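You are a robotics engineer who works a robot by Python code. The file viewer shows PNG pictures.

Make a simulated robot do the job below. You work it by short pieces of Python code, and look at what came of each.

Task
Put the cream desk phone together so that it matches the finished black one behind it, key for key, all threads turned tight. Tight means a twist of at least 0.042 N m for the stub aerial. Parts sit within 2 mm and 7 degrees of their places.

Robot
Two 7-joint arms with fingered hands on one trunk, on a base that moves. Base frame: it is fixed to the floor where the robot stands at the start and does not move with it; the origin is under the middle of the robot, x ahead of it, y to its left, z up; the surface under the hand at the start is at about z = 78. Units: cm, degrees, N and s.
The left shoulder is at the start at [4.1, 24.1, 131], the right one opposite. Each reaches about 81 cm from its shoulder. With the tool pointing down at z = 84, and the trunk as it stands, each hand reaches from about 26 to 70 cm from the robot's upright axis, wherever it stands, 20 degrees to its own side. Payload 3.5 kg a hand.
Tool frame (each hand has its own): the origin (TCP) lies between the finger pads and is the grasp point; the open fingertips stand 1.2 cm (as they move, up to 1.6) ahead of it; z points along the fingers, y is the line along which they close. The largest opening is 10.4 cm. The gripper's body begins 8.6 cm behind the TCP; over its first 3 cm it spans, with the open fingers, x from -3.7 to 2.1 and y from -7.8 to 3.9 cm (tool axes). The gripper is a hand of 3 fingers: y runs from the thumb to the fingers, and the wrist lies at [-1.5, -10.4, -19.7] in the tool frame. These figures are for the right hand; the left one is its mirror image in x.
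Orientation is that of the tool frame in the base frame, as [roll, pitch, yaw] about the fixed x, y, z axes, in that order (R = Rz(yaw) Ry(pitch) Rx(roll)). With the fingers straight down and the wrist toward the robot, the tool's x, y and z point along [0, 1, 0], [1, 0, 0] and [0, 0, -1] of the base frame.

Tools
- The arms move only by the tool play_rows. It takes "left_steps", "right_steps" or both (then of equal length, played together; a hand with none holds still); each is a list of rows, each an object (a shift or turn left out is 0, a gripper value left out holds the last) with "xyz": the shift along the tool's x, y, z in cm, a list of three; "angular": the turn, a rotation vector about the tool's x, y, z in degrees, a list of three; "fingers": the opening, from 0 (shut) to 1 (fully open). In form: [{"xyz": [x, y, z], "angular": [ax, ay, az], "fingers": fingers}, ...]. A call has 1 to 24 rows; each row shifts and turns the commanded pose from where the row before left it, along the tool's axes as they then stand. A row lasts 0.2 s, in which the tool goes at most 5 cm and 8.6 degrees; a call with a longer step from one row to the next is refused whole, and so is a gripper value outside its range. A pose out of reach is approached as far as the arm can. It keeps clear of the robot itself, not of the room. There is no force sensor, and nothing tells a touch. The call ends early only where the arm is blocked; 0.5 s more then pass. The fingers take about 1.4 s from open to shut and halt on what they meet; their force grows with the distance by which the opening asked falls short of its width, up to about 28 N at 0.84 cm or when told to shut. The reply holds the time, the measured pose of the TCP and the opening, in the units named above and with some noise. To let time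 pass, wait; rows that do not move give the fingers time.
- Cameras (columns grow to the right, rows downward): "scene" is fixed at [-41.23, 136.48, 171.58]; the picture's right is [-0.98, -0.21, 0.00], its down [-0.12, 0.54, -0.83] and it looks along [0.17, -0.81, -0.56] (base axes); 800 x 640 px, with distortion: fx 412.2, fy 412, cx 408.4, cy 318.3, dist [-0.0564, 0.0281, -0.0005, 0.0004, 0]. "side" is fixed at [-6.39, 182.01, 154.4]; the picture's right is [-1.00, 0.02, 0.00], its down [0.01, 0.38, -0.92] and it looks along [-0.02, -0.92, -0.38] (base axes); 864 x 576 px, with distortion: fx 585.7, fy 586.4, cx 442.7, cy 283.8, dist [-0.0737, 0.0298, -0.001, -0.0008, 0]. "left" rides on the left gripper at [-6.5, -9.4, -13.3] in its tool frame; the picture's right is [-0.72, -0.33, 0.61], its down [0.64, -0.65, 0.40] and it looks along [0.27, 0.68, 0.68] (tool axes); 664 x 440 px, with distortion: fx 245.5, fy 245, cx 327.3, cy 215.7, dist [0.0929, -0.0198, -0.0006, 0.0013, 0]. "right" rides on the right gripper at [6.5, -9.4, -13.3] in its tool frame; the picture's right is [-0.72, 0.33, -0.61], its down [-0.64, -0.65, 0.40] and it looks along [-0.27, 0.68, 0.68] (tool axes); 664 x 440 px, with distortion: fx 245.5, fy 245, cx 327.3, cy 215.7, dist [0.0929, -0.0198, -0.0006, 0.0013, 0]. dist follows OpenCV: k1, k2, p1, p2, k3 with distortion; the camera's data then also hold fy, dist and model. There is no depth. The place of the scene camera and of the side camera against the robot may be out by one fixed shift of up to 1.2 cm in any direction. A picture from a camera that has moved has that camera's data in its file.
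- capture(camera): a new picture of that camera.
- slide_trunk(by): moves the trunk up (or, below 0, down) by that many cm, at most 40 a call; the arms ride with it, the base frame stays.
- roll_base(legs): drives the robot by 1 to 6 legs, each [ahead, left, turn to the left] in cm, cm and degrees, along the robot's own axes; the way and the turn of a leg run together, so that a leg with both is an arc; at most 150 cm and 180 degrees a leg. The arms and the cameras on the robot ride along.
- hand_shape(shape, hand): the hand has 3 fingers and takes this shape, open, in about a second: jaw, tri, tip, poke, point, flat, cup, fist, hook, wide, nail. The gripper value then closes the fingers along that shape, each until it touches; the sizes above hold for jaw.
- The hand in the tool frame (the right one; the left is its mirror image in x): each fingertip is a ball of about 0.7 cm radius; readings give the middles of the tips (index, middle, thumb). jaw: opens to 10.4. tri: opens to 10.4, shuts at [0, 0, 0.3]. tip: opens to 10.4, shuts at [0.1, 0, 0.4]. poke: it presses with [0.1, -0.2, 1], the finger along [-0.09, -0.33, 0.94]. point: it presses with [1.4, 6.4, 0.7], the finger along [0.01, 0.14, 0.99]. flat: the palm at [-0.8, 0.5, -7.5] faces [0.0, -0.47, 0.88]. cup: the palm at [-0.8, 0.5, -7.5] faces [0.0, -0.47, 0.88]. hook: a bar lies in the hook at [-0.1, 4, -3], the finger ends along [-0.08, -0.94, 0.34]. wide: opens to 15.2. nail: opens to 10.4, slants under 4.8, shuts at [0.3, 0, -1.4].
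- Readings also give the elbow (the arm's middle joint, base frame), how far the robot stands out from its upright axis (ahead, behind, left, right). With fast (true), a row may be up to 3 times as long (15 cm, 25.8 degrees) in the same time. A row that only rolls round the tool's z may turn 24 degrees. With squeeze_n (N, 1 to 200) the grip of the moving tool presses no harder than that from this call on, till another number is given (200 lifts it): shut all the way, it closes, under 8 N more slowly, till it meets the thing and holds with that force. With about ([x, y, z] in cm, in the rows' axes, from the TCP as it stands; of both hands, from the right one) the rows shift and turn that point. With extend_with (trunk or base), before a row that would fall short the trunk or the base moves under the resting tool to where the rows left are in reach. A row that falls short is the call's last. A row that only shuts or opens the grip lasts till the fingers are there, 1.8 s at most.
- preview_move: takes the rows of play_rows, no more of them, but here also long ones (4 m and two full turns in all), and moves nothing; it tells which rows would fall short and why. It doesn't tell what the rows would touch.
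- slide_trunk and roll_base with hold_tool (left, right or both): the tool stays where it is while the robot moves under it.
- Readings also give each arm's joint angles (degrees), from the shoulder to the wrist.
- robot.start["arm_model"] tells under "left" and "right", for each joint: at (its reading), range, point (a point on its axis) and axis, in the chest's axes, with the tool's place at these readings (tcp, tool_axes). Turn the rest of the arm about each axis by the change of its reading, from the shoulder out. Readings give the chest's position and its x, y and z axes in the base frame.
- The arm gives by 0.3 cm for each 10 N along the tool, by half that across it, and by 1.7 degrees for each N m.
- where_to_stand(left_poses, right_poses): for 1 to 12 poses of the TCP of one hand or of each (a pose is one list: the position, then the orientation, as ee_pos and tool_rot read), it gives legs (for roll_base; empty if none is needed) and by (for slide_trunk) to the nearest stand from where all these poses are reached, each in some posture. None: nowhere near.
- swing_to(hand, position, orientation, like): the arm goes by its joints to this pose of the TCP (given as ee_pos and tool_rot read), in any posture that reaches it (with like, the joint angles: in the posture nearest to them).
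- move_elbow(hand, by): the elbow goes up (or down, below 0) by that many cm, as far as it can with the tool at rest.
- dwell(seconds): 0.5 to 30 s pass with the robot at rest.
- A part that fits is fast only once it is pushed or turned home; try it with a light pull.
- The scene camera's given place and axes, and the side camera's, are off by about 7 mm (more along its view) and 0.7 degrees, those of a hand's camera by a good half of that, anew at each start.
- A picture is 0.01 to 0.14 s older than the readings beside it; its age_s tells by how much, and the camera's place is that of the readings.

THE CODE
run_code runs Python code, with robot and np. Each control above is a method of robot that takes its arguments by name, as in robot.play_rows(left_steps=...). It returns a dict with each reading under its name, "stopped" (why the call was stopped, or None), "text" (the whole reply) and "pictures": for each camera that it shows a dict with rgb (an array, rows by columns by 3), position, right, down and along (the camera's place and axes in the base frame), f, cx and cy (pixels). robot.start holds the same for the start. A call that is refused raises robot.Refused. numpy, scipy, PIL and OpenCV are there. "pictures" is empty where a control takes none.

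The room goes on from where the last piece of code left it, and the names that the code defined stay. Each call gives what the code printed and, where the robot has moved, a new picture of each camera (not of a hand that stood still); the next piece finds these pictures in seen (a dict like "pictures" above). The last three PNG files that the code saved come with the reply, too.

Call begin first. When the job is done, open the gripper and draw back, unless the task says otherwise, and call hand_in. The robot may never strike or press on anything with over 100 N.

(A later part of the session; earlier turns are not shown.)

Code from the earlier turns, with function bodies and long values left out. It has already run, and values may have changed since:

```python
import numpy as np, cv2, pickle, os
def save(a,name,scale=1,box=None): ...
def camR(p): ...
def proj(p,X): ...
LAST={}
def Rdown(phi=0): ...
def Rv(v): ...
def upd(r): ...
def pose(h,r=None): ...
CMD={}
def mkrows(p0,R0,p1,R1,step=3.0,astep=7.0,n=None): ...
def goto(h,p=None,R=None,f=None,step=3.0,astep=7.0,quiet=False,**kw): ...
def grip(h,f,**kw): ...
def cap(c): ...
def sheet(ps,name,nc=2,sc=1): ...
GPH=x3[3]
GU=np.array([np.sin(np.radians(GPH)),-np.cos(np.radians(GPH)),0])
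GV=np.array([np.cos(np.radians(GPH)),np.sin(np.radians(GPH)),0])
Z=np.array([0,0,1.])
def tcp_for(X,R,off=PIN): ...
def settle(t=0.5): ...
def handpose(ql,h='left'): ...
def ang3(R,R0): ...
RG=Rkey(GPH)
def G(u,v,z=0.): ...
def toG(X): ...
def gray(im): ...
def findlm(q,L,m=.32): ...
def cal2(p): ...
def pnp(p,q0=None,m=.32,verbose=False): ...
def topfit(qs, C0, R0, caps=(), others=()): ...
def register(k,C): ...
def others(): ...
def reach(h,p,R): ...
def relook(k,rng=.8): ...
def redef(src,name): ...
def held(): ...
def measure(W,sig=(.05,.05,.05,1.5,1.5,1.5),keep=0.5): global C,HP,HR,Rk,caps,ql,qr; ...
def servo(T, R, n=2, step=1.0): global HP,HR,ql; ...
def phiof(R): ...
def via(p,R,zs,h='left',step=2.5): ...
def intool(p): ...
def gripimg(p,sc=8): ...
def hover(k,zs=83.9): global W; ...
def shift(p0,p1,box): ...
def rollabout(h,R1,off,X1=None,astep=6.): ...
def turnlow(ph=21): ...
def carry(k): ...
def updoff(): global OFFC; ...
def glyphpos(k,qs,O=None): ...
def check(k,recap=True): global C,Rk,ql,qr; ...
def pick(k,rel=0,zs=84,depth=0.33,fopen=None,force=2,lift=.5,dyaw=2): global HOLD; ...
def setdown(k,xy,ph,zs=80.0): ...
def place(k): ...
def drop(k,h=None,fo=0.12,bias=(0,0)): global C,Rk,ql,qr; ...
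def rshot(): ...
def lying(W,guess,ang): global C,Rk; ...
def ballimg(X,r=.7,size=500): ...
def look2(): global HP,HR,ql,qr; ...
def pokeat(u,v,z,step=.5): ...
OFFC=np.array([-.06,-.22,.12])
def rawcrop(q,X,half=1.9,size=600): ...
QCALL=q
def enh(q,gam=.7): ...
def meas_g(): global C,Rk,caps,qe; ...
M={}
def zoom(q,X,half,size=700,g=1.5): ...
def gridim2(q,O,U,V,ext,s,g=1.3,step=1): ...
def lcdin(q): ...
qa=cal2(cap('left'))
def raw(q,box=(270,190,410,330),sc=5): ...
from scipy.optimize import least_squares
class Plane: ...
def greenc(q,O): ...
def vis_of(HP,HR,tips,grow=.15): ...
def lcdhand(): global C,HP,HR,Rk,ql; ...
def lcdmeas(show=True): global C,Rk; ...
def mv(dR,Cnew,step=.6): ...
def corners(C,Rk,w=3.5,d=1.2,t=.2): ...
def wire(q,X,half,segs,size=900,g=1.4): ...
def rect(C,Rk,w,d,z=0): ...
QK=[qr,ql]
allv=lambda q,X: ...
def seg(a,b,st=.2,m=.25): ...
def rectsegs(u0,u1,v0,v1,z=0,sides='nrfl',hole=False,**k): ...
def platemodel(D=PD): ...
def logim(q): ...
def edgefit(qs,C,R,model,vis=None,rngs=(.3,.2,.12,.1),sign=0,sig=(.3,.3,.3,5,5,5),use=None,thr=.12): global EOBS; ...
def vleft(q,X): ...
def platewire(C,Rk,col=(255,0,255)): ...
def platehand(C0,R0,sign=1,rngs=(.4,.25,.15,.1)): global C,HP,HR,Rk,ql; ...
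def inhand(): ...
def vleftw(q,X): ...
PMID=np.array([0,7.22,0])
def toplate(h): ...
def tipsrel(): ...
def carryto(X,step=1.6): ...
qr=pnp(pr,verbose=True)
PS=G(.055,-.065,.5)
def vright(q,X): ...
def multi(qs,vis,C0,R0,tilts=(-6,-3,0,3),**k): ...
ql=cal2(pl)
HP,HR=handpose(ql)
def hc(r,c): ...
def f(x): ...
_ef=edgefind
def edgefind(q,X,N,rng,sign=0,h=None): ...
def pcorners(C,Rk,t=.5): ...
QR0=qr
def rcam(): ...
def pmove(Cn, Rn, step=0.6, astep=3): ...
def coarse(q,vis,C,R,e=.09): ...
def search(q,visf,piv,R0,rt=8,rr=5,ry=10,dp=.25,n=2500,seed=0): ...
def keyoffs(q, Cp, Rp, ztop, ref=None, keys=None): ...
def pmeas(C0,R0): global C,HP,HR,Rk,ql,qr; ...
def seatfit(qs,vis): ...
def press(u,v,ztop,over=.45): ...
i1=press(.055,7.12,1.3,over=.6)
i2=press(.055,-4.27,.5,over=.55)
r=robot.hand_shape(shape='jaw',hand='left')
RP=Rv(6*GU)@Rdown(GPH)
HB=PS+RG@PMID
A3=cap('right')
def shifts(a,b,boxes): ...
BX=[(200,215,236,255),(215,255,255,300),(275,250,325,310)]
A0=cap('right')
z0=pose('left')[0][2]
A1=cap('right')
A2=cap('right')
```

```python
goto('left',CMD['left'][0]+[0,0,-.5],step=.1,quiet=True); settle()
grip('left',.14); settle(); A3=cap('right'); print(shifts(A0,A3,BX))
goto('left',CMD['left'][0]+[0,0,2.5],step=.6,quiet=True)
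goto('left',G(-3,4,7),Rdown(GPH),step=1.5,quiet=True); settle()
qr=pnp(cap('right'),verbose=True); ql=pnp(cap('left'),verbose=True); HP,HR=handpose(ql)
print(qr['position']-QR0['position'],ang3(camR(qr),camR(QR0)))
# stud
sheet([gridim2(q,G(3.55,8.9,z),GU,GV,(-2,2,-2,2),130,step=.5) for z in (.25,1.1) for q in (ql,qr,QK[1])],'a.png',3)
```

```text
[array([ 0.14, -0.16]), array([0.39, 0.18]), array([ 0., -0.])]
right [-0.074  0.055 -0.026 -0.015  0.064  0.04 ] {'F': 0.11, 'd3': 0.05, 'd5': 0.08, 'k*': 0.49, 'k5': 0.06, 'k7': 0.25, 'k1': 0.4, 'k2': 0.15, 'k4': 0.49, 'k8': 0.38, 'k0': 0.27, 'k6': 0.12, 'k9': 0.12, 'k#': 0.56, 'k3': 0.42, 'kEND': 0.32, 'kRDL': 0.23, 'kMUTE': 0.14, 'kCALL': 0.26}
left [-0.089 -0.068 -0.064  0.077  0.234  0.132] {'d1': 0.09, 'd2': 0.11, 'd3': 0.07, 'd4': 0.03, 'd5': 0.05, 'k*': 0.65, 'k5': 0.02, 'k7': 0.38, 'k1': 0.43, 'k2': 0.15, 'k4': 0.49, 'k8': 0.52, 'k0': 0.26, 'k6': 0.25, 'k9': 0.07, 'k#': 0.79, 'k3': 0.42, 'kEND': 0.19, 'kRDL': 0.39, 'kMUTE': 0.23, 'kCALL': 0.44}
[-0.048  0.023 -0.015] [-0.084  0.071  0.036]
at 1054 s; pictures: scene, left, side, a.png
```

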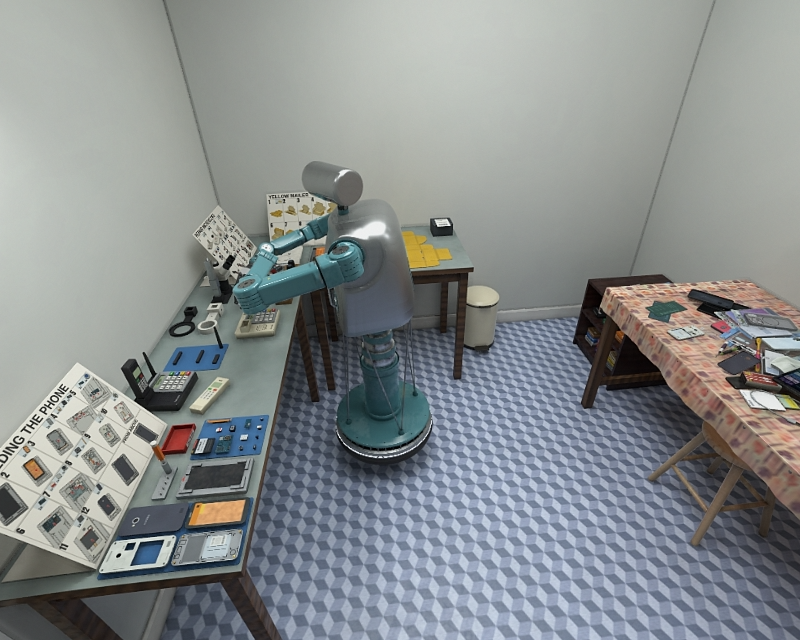

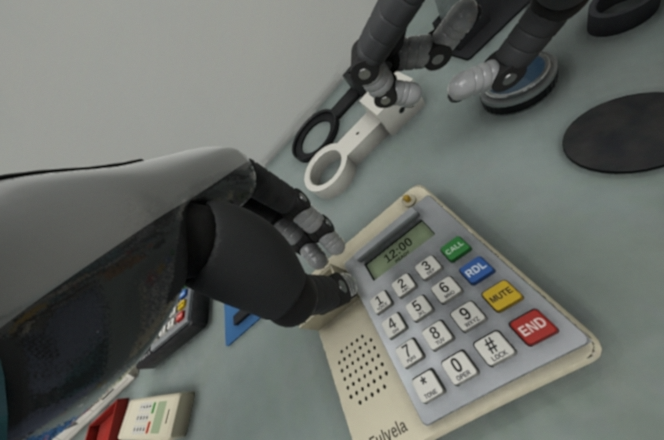

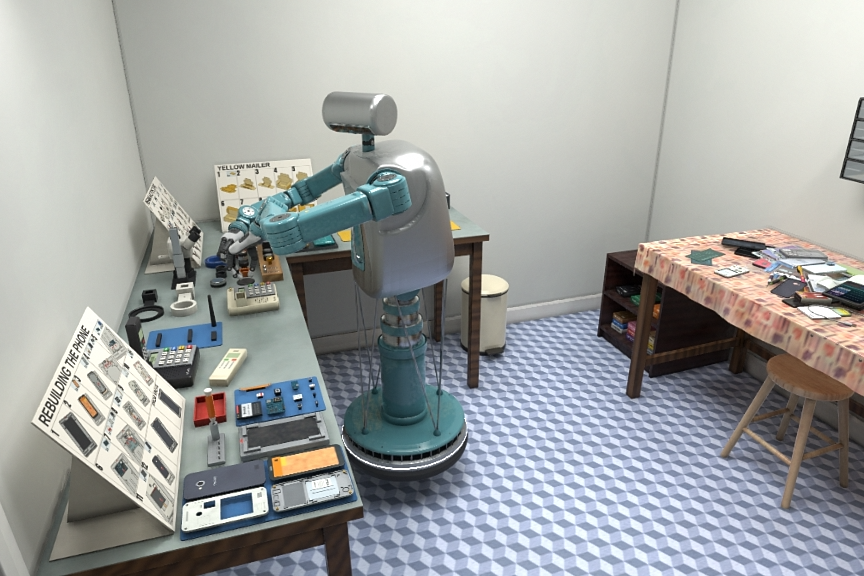

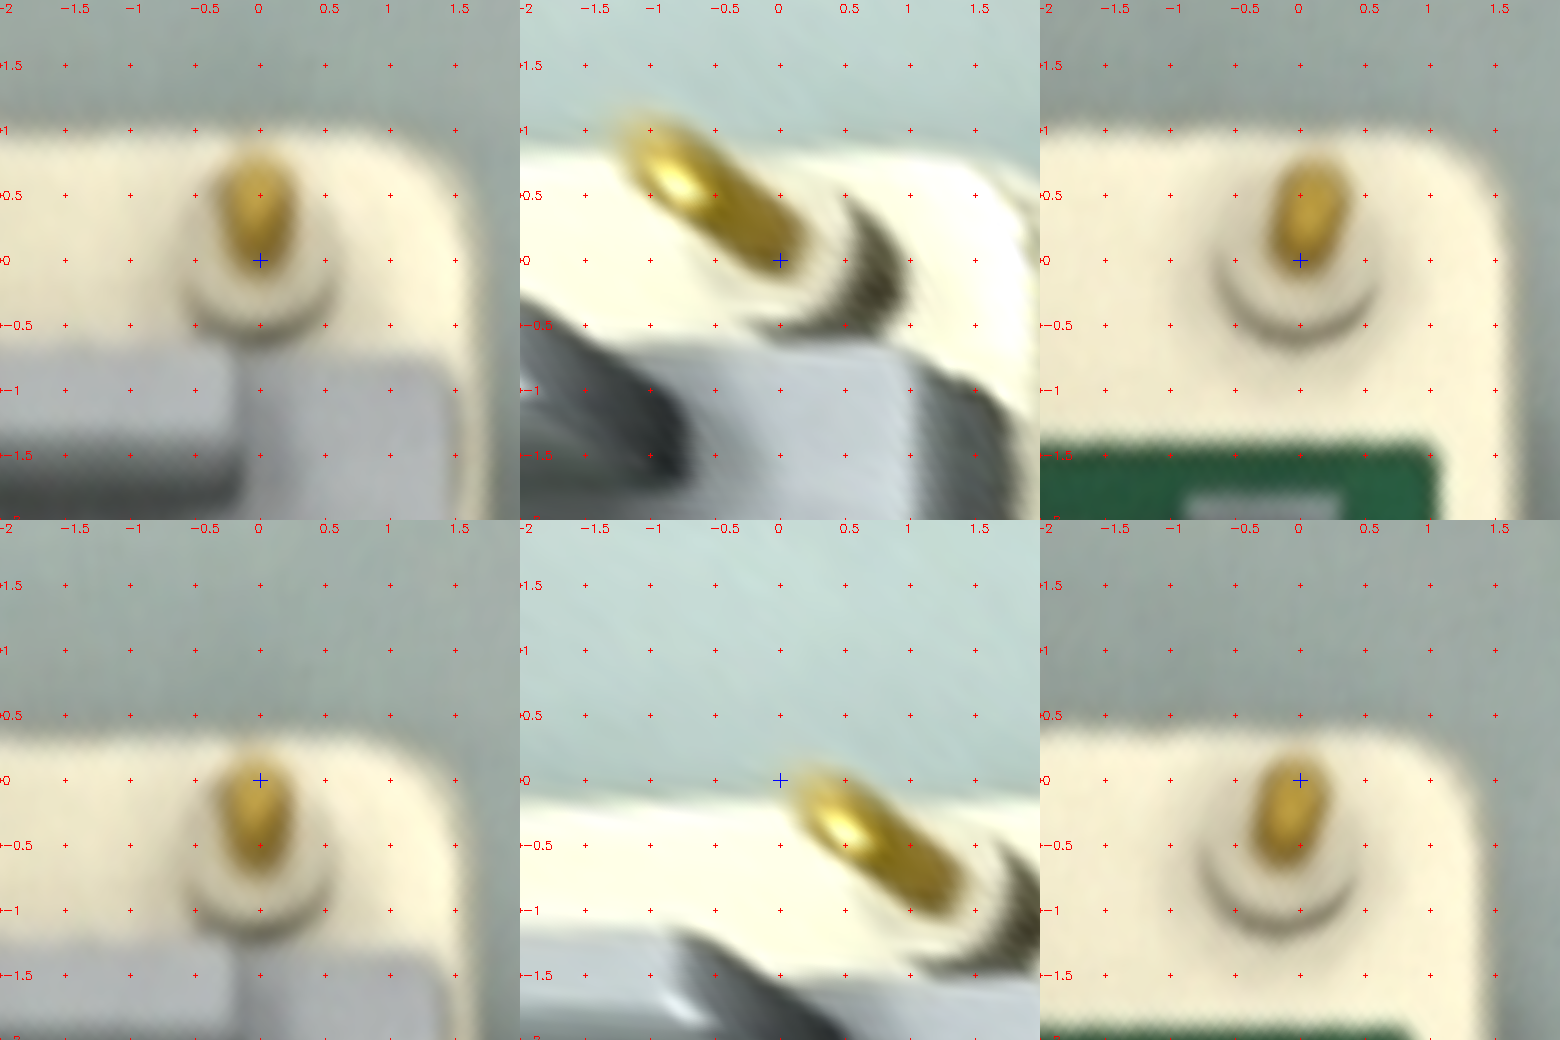

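```python
SD=G(3.555,8.97,0)
Pr,Rr=CMD['right']
pts=np.array([[x,y,z] for x in(-2.8,2.4) for y,z in [(6,-4),(5,-8),(2,0),(-2,0),(-5,-3),(-7,-8)]])
print((np.array([toG(Pr+Rr@p) for p in pts])).round(1))
goto('right',Pr+6*GU-4*GV+[0,0,1],Rr,step=1.5)
goto('left',G(-4,2,13),Rdown(GPH),quiet=True)
r=robot.slide_trunk(by=10,hold_tool='both'); upd(r); print(r['stopped'])
for h in ('left','right'): print(h,pose(h)[0]-CMD[h][0],ang3(pose(h)[1],CMD[h][1]))
r=robot.hand_shape(shape='tri',hand='left'); upd(r); settle()
for f in (.3,.2,.14,.08):
    grip('left',f); r=settle(); print(f,r['left_finger_gap'],r['left_fingertips'])
def sweep(h,p,a,b):
    P0,R0=CMD[h]; rows=mkrows(P0,R0,p,Rdown(a),n=2); n=int(abs(b-a)/10)
    for i in range(n): rows+=mkrows(p,Rdown(a+(b-a)*i/n),p,Rdown(a+(b-a)*(i+1)/n),n=1)
    t=robot.preview_move(**{h+'_steps':rows})['text']; print(a,b,t[:330].split('\n')[0])
sweep('left',SD+[0,0,9],20,140); sweep('left',SD+[0,0,9],20,-140)
```

```text
[[ 6.9 12.6 13.4]
 [ 9.5 10.9 16.1]
 [ 8.  12.7  7.9]
 [11.1 11.4  5.6]
 [14.8  9.5  6.4]
 [18.7  7.2  9.3]
 [ 4.6  7.9 12.9]
 [ 7.2  6.3 15.6]
 [ 5.7  8.   7.3]
 [ 8.8  6.8  5.1]
 [12.5  4.9  5.8]
 [16.4  2.6  8.8]]
right at [57.07 -1.52 88.55] err [ 0.2  -0.26  0.03] [-0.  -0.3 -0.3] gap 1.68 t 1055.9
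None
left [-0.016 -0.31   0.149] [-0.001  0.3    0.519]
right [ 0.177 -0.212  0.002] [-0.007 -0.425  0.102]
0.3 3.1 [[-0.78, 2.32, 0.44], [0.9, 2.28, 0.44], [-0.01, -2.34, 0.26]]
0.2 2.13 [[-0.82, 1.83, 0.45], [0.85, 1.84, 0.37], [-0.07, -1.82, 0.33]]
0.14 1.63 [[-0.82, 1.35, 0.37], [0.92, 1.46, 0.47], [-0.06, -1.51, 0.26]]
0.08 0.77 [[-0.89, 1.14, 0.36], [0.89, 1.1, 0.34], [0.01, -1.2, 0.24]]
20 140 left hand would fall short: row 7, 8, 9, 10, 11, 12, 13, 14 (row 7: joint 2 at its end (1 is at the shoulder); short by 0.1 cm and 9.0 degrees; no clear posture reaches the last pose from here; it does with the base 7.1 cm ahead and -7.1 to the left and the trunk moved by -15.0; with extend_with the robot looks for a place from 
20 -140 left hand would fall short: row 13, 14, 15, 16, 17, 18 (row 13: the arm is stretched; short by 0.1 cm and 9.0 degrees; the last pose is in reach with the trunk moved by -30.0 cm; with extend_with the robot looks for a place from which the rows are in reach)
at 1068 s; pictures: scene, right, left, side
```

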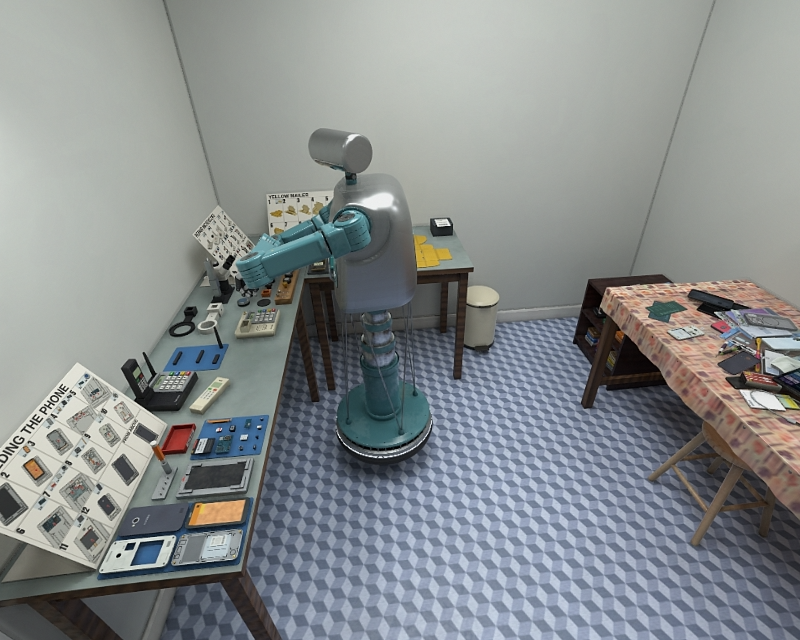

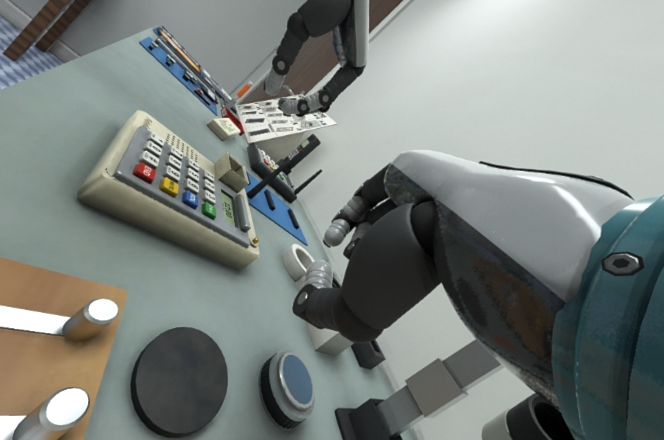

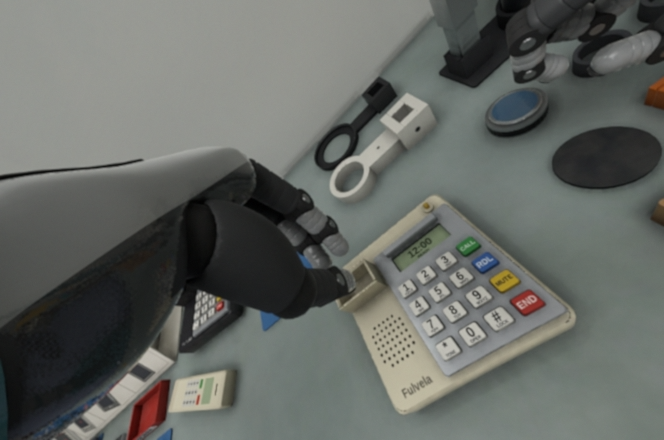

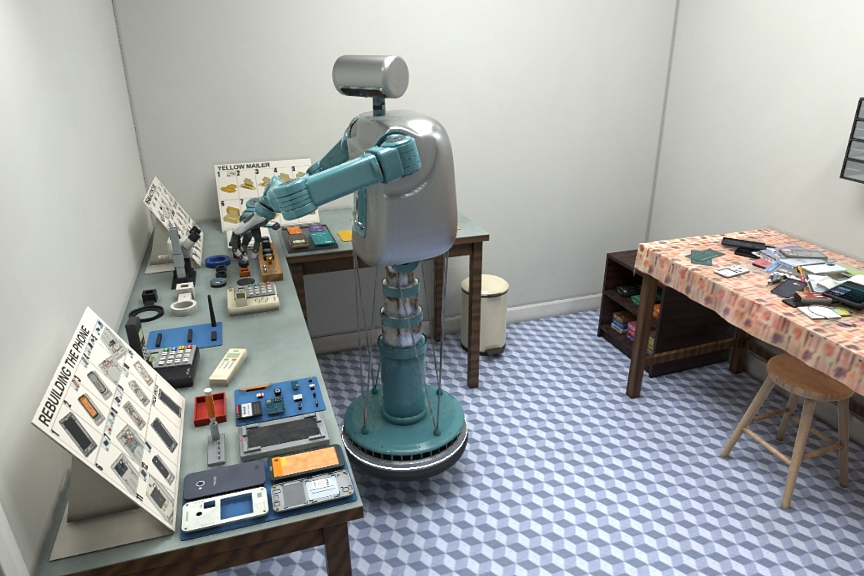

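```python
grip('left',.2)
AV=[]
for p,ph in [([53,33,93],GPH),([56.05,30,91.5],GPH+25),([56.05,30,91.5],GPH-45)]:
    goto('left',p,Rdown(ph)); settle(); AV.append(cal2(cap('left')))
def rodpatch(q,B,ax,h0=-1,h1=11,w=1.5,s=70):
    d=B+ax*5-q['position']; n=np.cross(d,ax); n/=np.linalg.norm(n)
    return gridim2(q,B,n,ax,(-w,w,h0,h1),s,g=1.8,step=.5)
AB=np.array([56.05,30.0,78.2])
sheet([rodpatch(q,AB,Z) for q in AV+[M[0],M[1],QCALL,qa]],'a.png',7)
```

```text
left at [53.03 32.54 93.22] err [ 0.03 -0.46  0.22] [ 0.3  0.1 -0.5] gap 1.98 t 1070.8
left at [56.12 29.59 91.63] err [ 0.07 -0.41  0.13] [ 0.4  0.1 -0.6] gap 1.98 t 1072.6
left at [56.16 29.61 91.83] err [ 0.11 -0.39  0.33] [ 0.4 -0.  -0.6] gap 1.98 t 1075.6
at 1076 s; pictures: scene, left, side, a.png
```

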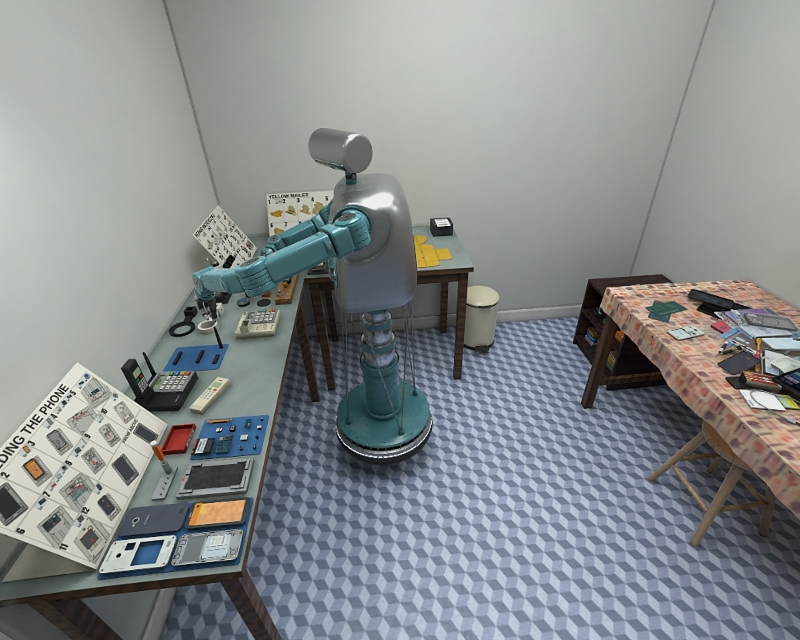

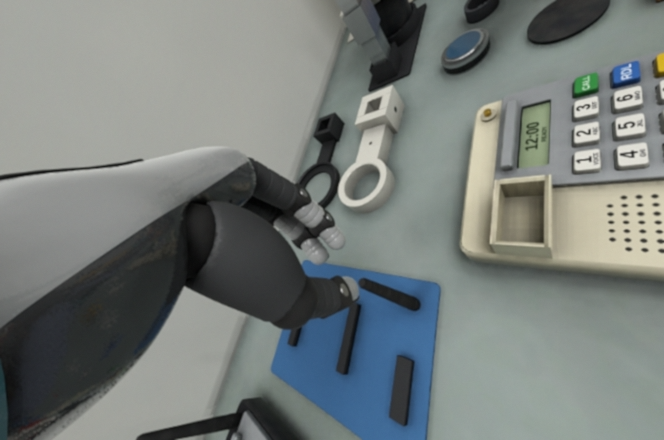

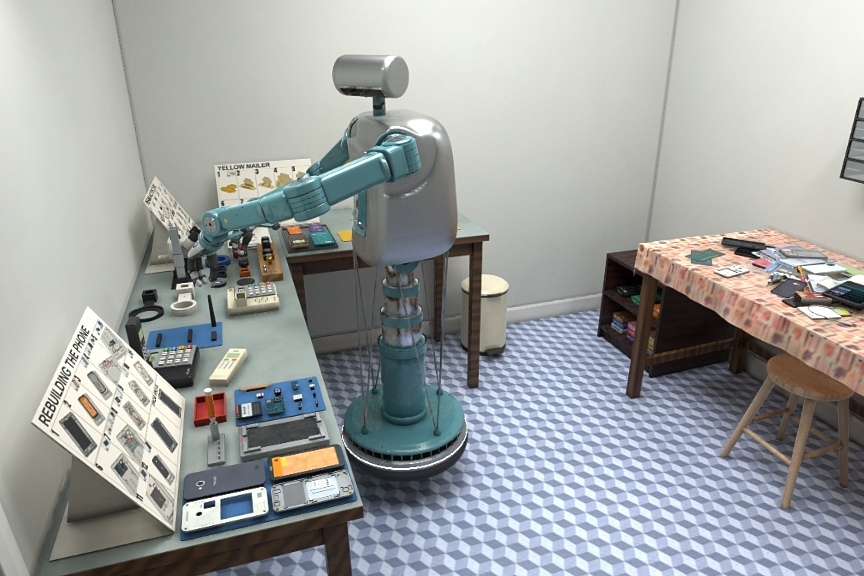

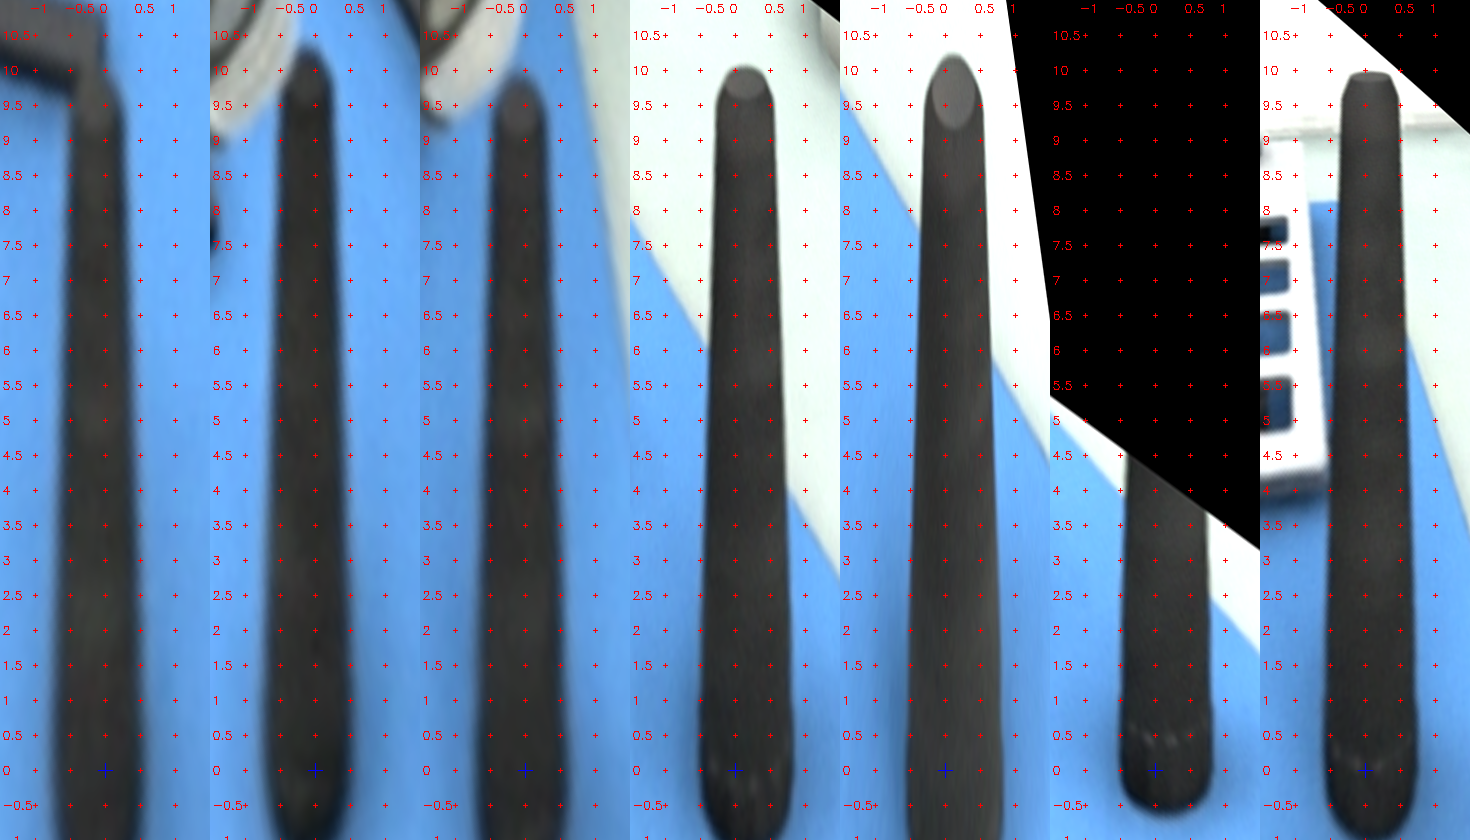

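```python
AL=9.85
def arad(h): return np.interp(h,[0,.7,9.3],[.655,.655,.415])
def rodobs(q,B,ax,hs,rng):
    X=B+hs[:,None]*ax; d=X-q['position']; n=np.cross(d,ax); n/=np.linalg.norm(n,axis=1)[:,None]; r=arad(hs)[:,None]
    o1,s1=_ef(q,X+r*n,n,rng,-1); o2,s2=_ef(q,X-r*n,-n,rng,-1)
    ok=(s1>.15)&(s2>.15)&(np.abs(o1+o2)<.12)
    return X+n*((o1-o2)/2)[:,None],n,ok,(o1+o2)/2
def rodfit(qs,B,ax,hss,rngs=(.5,.25,.15),sig=(1,1,5,5),pts=()):
    # B: middle of the foot, ax: axis; the height is taken from pts [(view, pixel, height along axis)] or left alone
    B0,ax0=B.copy(),ax.copy(); x=np.zeros(5); sg=np.array(list(sig)+[1 if pts else 1e-3],float)
    def P(x): return B0+[x[0],x[1],x[4]],Rv([x[2],x[3],0])@ax0
    for rng in rngs:
        B,ax=P(x); ob=[rodobs(q,B,ax,hs,rng) for q,hs in zip(qs,hss)]
        def f(x):
            B,ax=P(x); return np.concatenate([(((B+hs[:,None]*ax-Y)*n).sum(1)/.02)[ok] for (Y,n,ok,w),hs in zip(ob,hss)]+[(proj(q,B+h*ax)-u)/.15 for q,u,h in pts]+[x/sg])
        r=least_squares(f,x,loss='cauchy'); x=r.x
    B,ax=P(x); return B,ax,[int(o[2].sum()) for o in ob],round(float(np.median(np.abs(r.fun))*.02),3),[round(float(np.median(o[3][o[2]])),3) if o[2].any() else None for o in ob]
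HS=np.arange(.8,8.6,.2)
print(rodfit(AV,AB,Z.astype(float),[HS]*3))
print(rodfit([M[0],M[1],qa],AB,Z.astype(float),[HS]*3))
B,ax,*_=rodfit(AV,AB,Z.astype(float),[HS]*3,sig=(1,1,.01,.01)); print(B)
sheet([gridim2(q,B+AL*ax,GU,GV,(-1.2,1.2,-1.2,1.2),150,g=2,step=.5) for q in AV],'a.png',3)
```

```text
(array([55.951, 30.041, 78.2  ]), array([-0.001,  0.002,  1.   ]), [39, 39, 39], 0.005, [-0.006, -0.01, -0.01])
(array([55.941, 29.9  , 78.2  ]), array([0.001, 0.001, 1.   ]), [39, 39, 38], 0.007, [0.017, 0.023, 0.013])
[55.945 30.052 78.2  ]
at 1076 s; pictures: a.png
```

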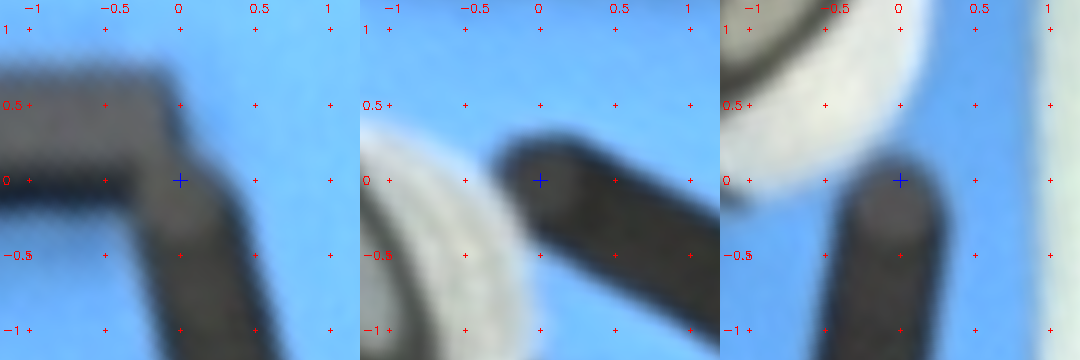

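```python
AB=B.copy(); R=Rdown(GPH); TA=np.array([0,.2,.35]); HG=7.7
goto('left',[56.05,30,91.5],R,quiet=True); settle(); q=cal2(cap('left')); HP,HR=handpose(q); OFFC=HP-CMD['left'][0]; print(OFFC,ang3(HR,R))
T=AB+[0,0,HG]-HR@TA-OFFC
goto('left',T+[0,0,3.3],R,step=1,quiet=True); settle(); q=cal2(cap('left')); HP,HR=handpose(q); print(HR.T@(AB+[0,0,AL]-HP))
goto('left',T,R,step=1,quiet=True); settle(); q=cal2(cap('left')); HP,HR=handpose(q); print(HR.T@(AB+[0,0,HG]-HP))
r=rodfit(AV+[q],AB,Z.astype(float),[HS]*3+[HS[:22]],sig=(1,1,.01,.01)); print(r)
Y,n,ok,w=rodobs(q,AB,Z.astype(float),HS[:22],.3); print('side offset in this view',np.median(((Y-AB)*n).sum(1)[ok]))
tips=np.array(LAST['left_fingertips']); print(tips)
segs=[([AB,AB+[0,0,AL]],(255,0,255),0)]+[([HP+HR@t+.05*np.array([np.cos(a),np.sin(a),0]) for a in np.arange(0,6.3,1)],(255,0,0),1) for t in tips]
save(wire(q,AB+[0,0,5],5,segs,800),'a.png')
```

```text
[ 0.016 -0.213  0.113] [-0.14   0.166  0.561]
[0.024 0.17  1.501]
[-0.037  0.175  0.365]
(array([55.945, 30.052, 78.2  ]), array([-0.,  0.,  1.]), [39, 39, 39, 22], 0.005, [-0.006, -0.01, -0.011, 0.002])
side offset in this view -0.003712768328527494
[[-0.88  1.71  0.38]
 [ 0.89  1.83  0.37]
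 [-0.03 -1.81  0.34]]
at 1082 s; pictures: scene, left, side, a.png
```

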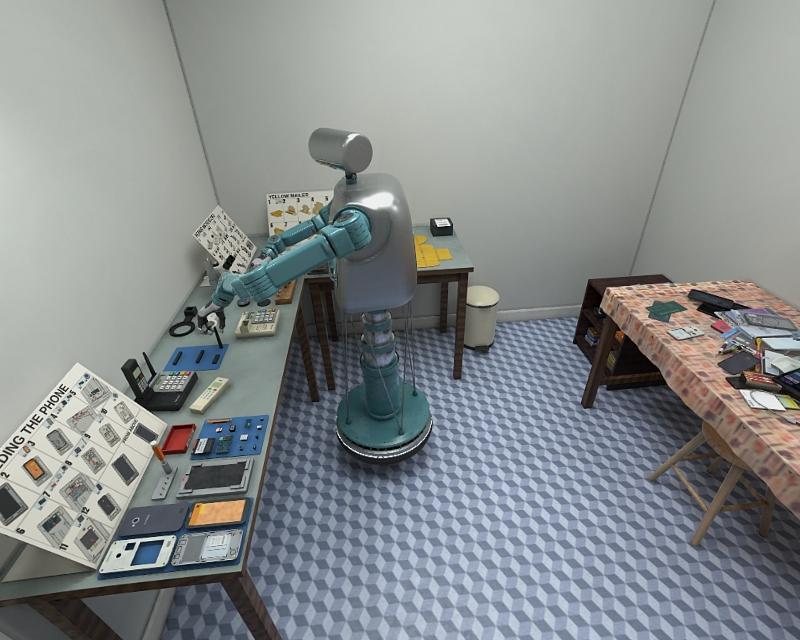

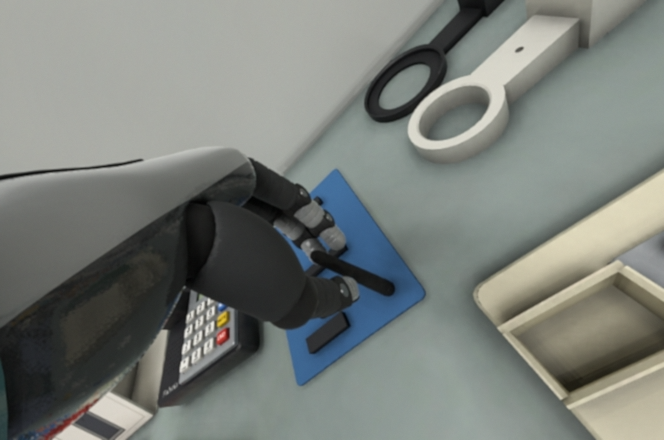

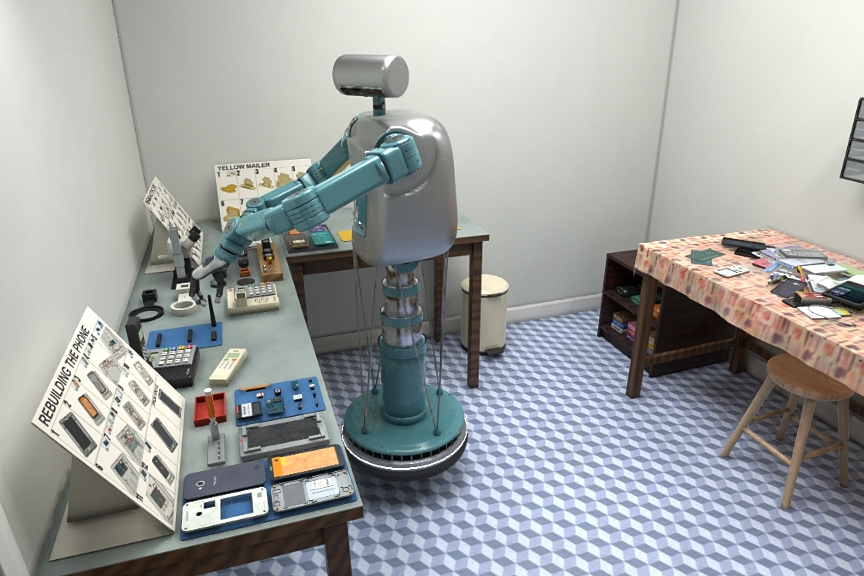

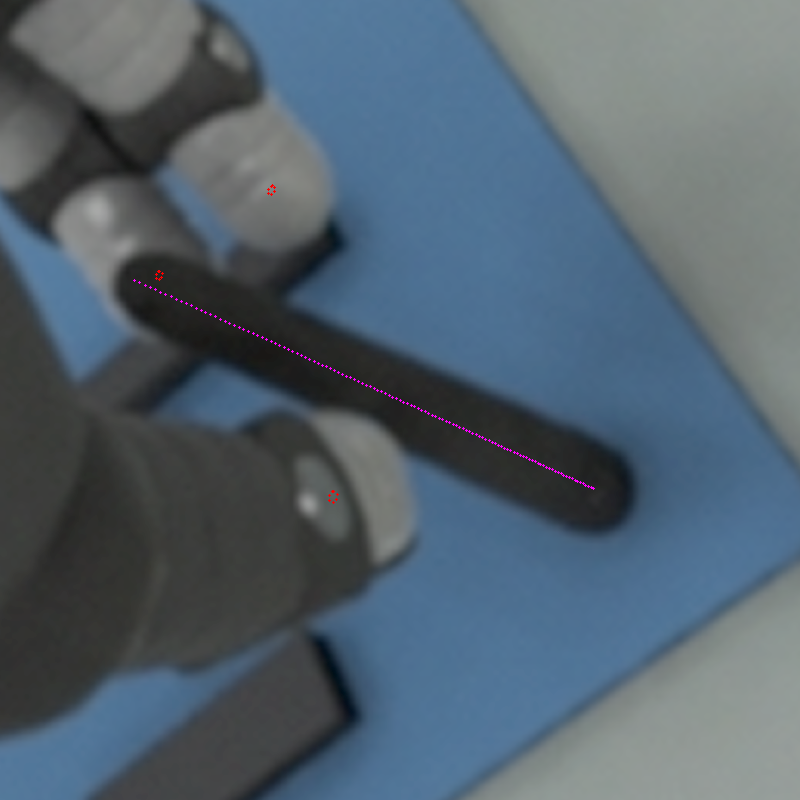

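```python
q0=q
r=grip('left',0.,squeeze_n=5); settle(); q1=cal2(cap('left')); print(LAST['left_finger_gap'],LAST['left_fingertips'])
goto('left',T+[0,0,.4],R,step=.2,quiet=True); settle(); q2=cal2(cap('left')); print(LAST['left_finger_gap'],LAST['left_fingertips'])
settle(2); q3=cal2(cap('left')); print(LAST['left_finger_gap'],LAST['left_fingertips'])
segs=[([AB,AB+[0,0,AL]],(255,0,255),0)]
sheet([wire(q1,AB+[0,0,5],4,segs,600)]+[wire(q,AB+[0,0,5.4],4,[([AB+[0,0,.4],AB+[0,0,AL+.4]],(255,0,255),0)],600) for q in (q2,q3)],'a.png',3)
```

```text
0.01 [[-0.9, 0.48, 0.48], [0.77, 0.61, 0.39], [-0.01, -0.86, 0.32]]
0.01 [[-0.9, 0.48, 0.48], [0.77, 0.61, 0.39], [-0.01, -0.86, 0.32]]
0.01 [[-0.9, 0.48, 0.48], [0.77, 0.61, 0.39], [-0.01, -0.86, 0.32]]
at 1087 s; pictures: scene, left, side, a.png
```

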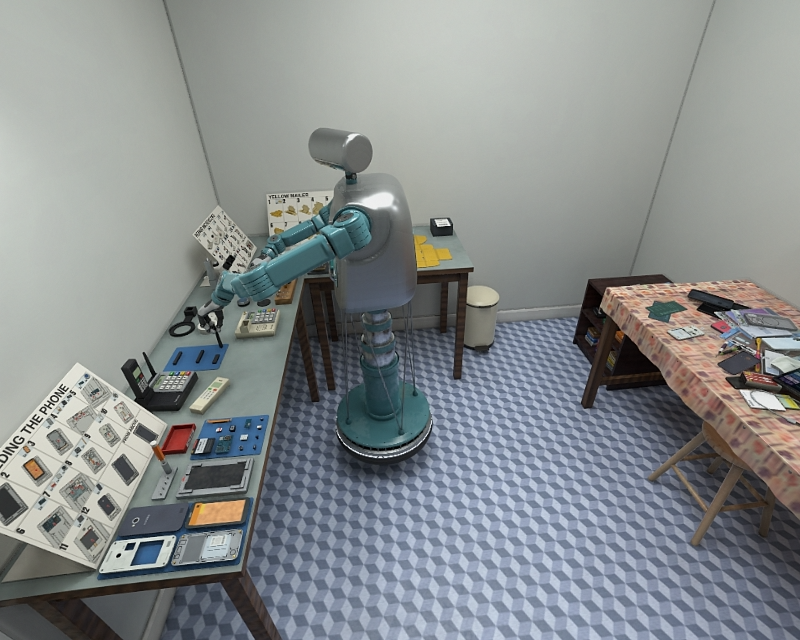

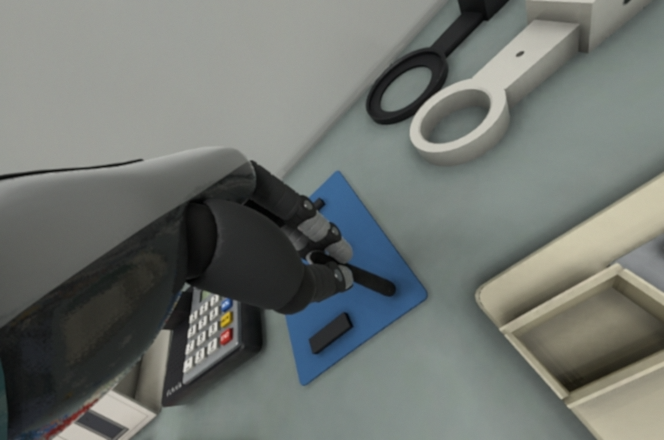

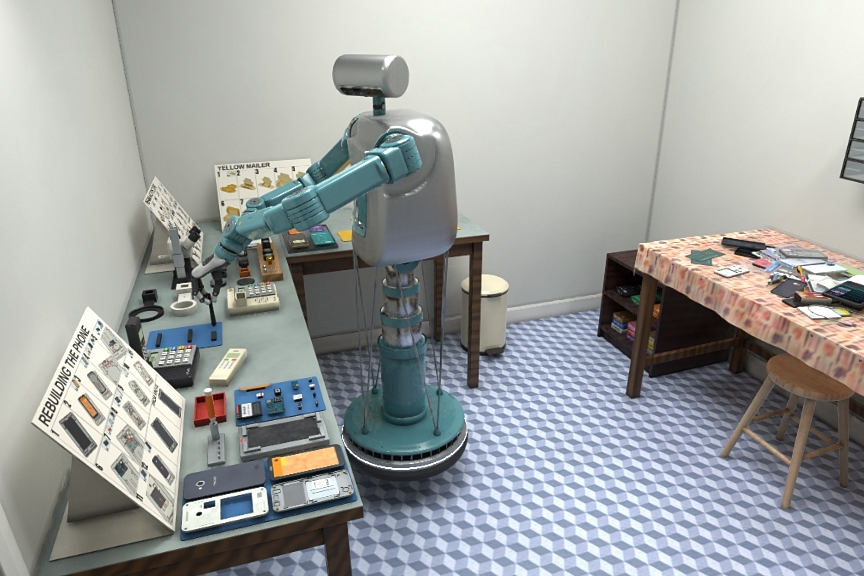

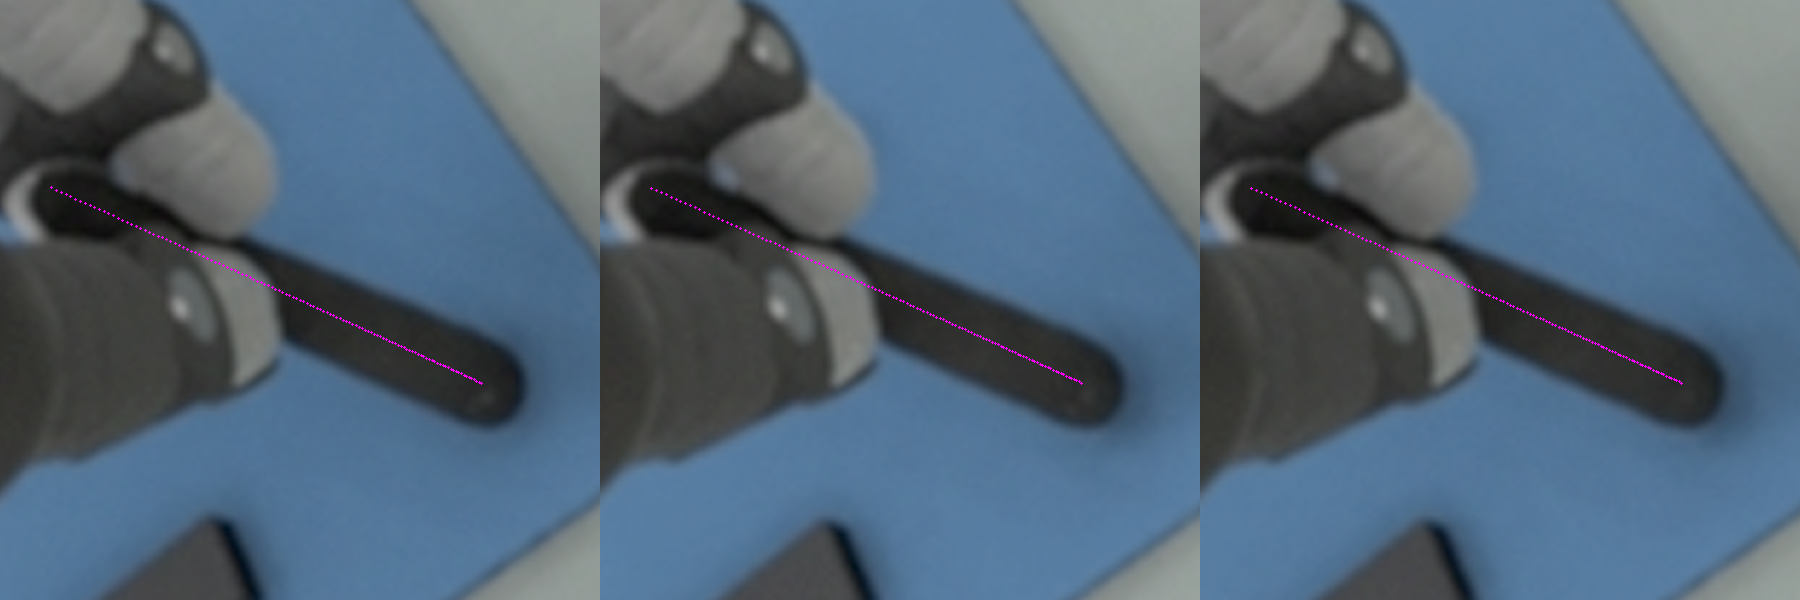

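```python
HP,HR=handpose(q3); HOLD={'B':HR.T@(AB+[0,0,.4]-HP),'ax':HR.T@Z}; print(HOLD)
def footto(X,R,step=1.5): goto('left',X-R@HOLD['B']-OFFC,R,step=step,quiet=True)
footto(G(-15.7,14.4,-1),R,.8); footto(G(-6,13.5,.5),R,2); footto(G(1,12.5,2.0),R,2); footto(SD+[0,0,2.0],R,1.2); settle()
qr=pnp(cap('right'),m=.5,verbose=True); ql=pnp(cap('left'),m=.5,verbose=True); HP,HR=handpose(ql)
B=HP+HR@HOLD['B']; ax=HR@HOLD['ax']; print(toG(B),ax@RG,LAST['left_fingertips'])
sheet([wire(q,SD+[0,0,5],6,[([B,B+AL*ax],(255,0,255),0),([SD,SD+[0,0,.88]],(0,255,255),0)],800) for q in (qr,ql)],'a.png',2)
```

```text
{'B': array([-0.077,  0.148,  8.095]), 'ax': array([ 0.004,  0.003, -1.   ])}
right [-0.08  -0.032 -0.059 -0.14   0.21   0.051] {'k*': 0.18, 'k5': 0.17, 'k7': 0.11, 'k1': 0.4, 'k2': 0.24, 'k4': 0.19, 'k8': 0.19, 'k0': 0.31, 'k6': 0.02, 'k9': 0.05, 'k#': 0.16, 'k3': 0.14, 'kEND': 0.21, 'kRDL': 0.08, 'kMUTE': 0.09, 'kCALL': 0.07}
left [ 0.001 -0.028 -0.228  0.136  0.103  0.328] {'k1': 0.47, 'k2': 0.17, 'k6': 0.12, 'k3': 0.47, 'kRDL': 0.15, 'kCALL': 0.26}
[3.605 8.717 2.135] [0.001 0.007 1.   ] [[-0.9, 0.48, 0.48], [0.77, 0.61, 0.39], [-0.01, -0.86, 0.32]]
at 1092 s; pictures: scene, left, side, a.png
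```

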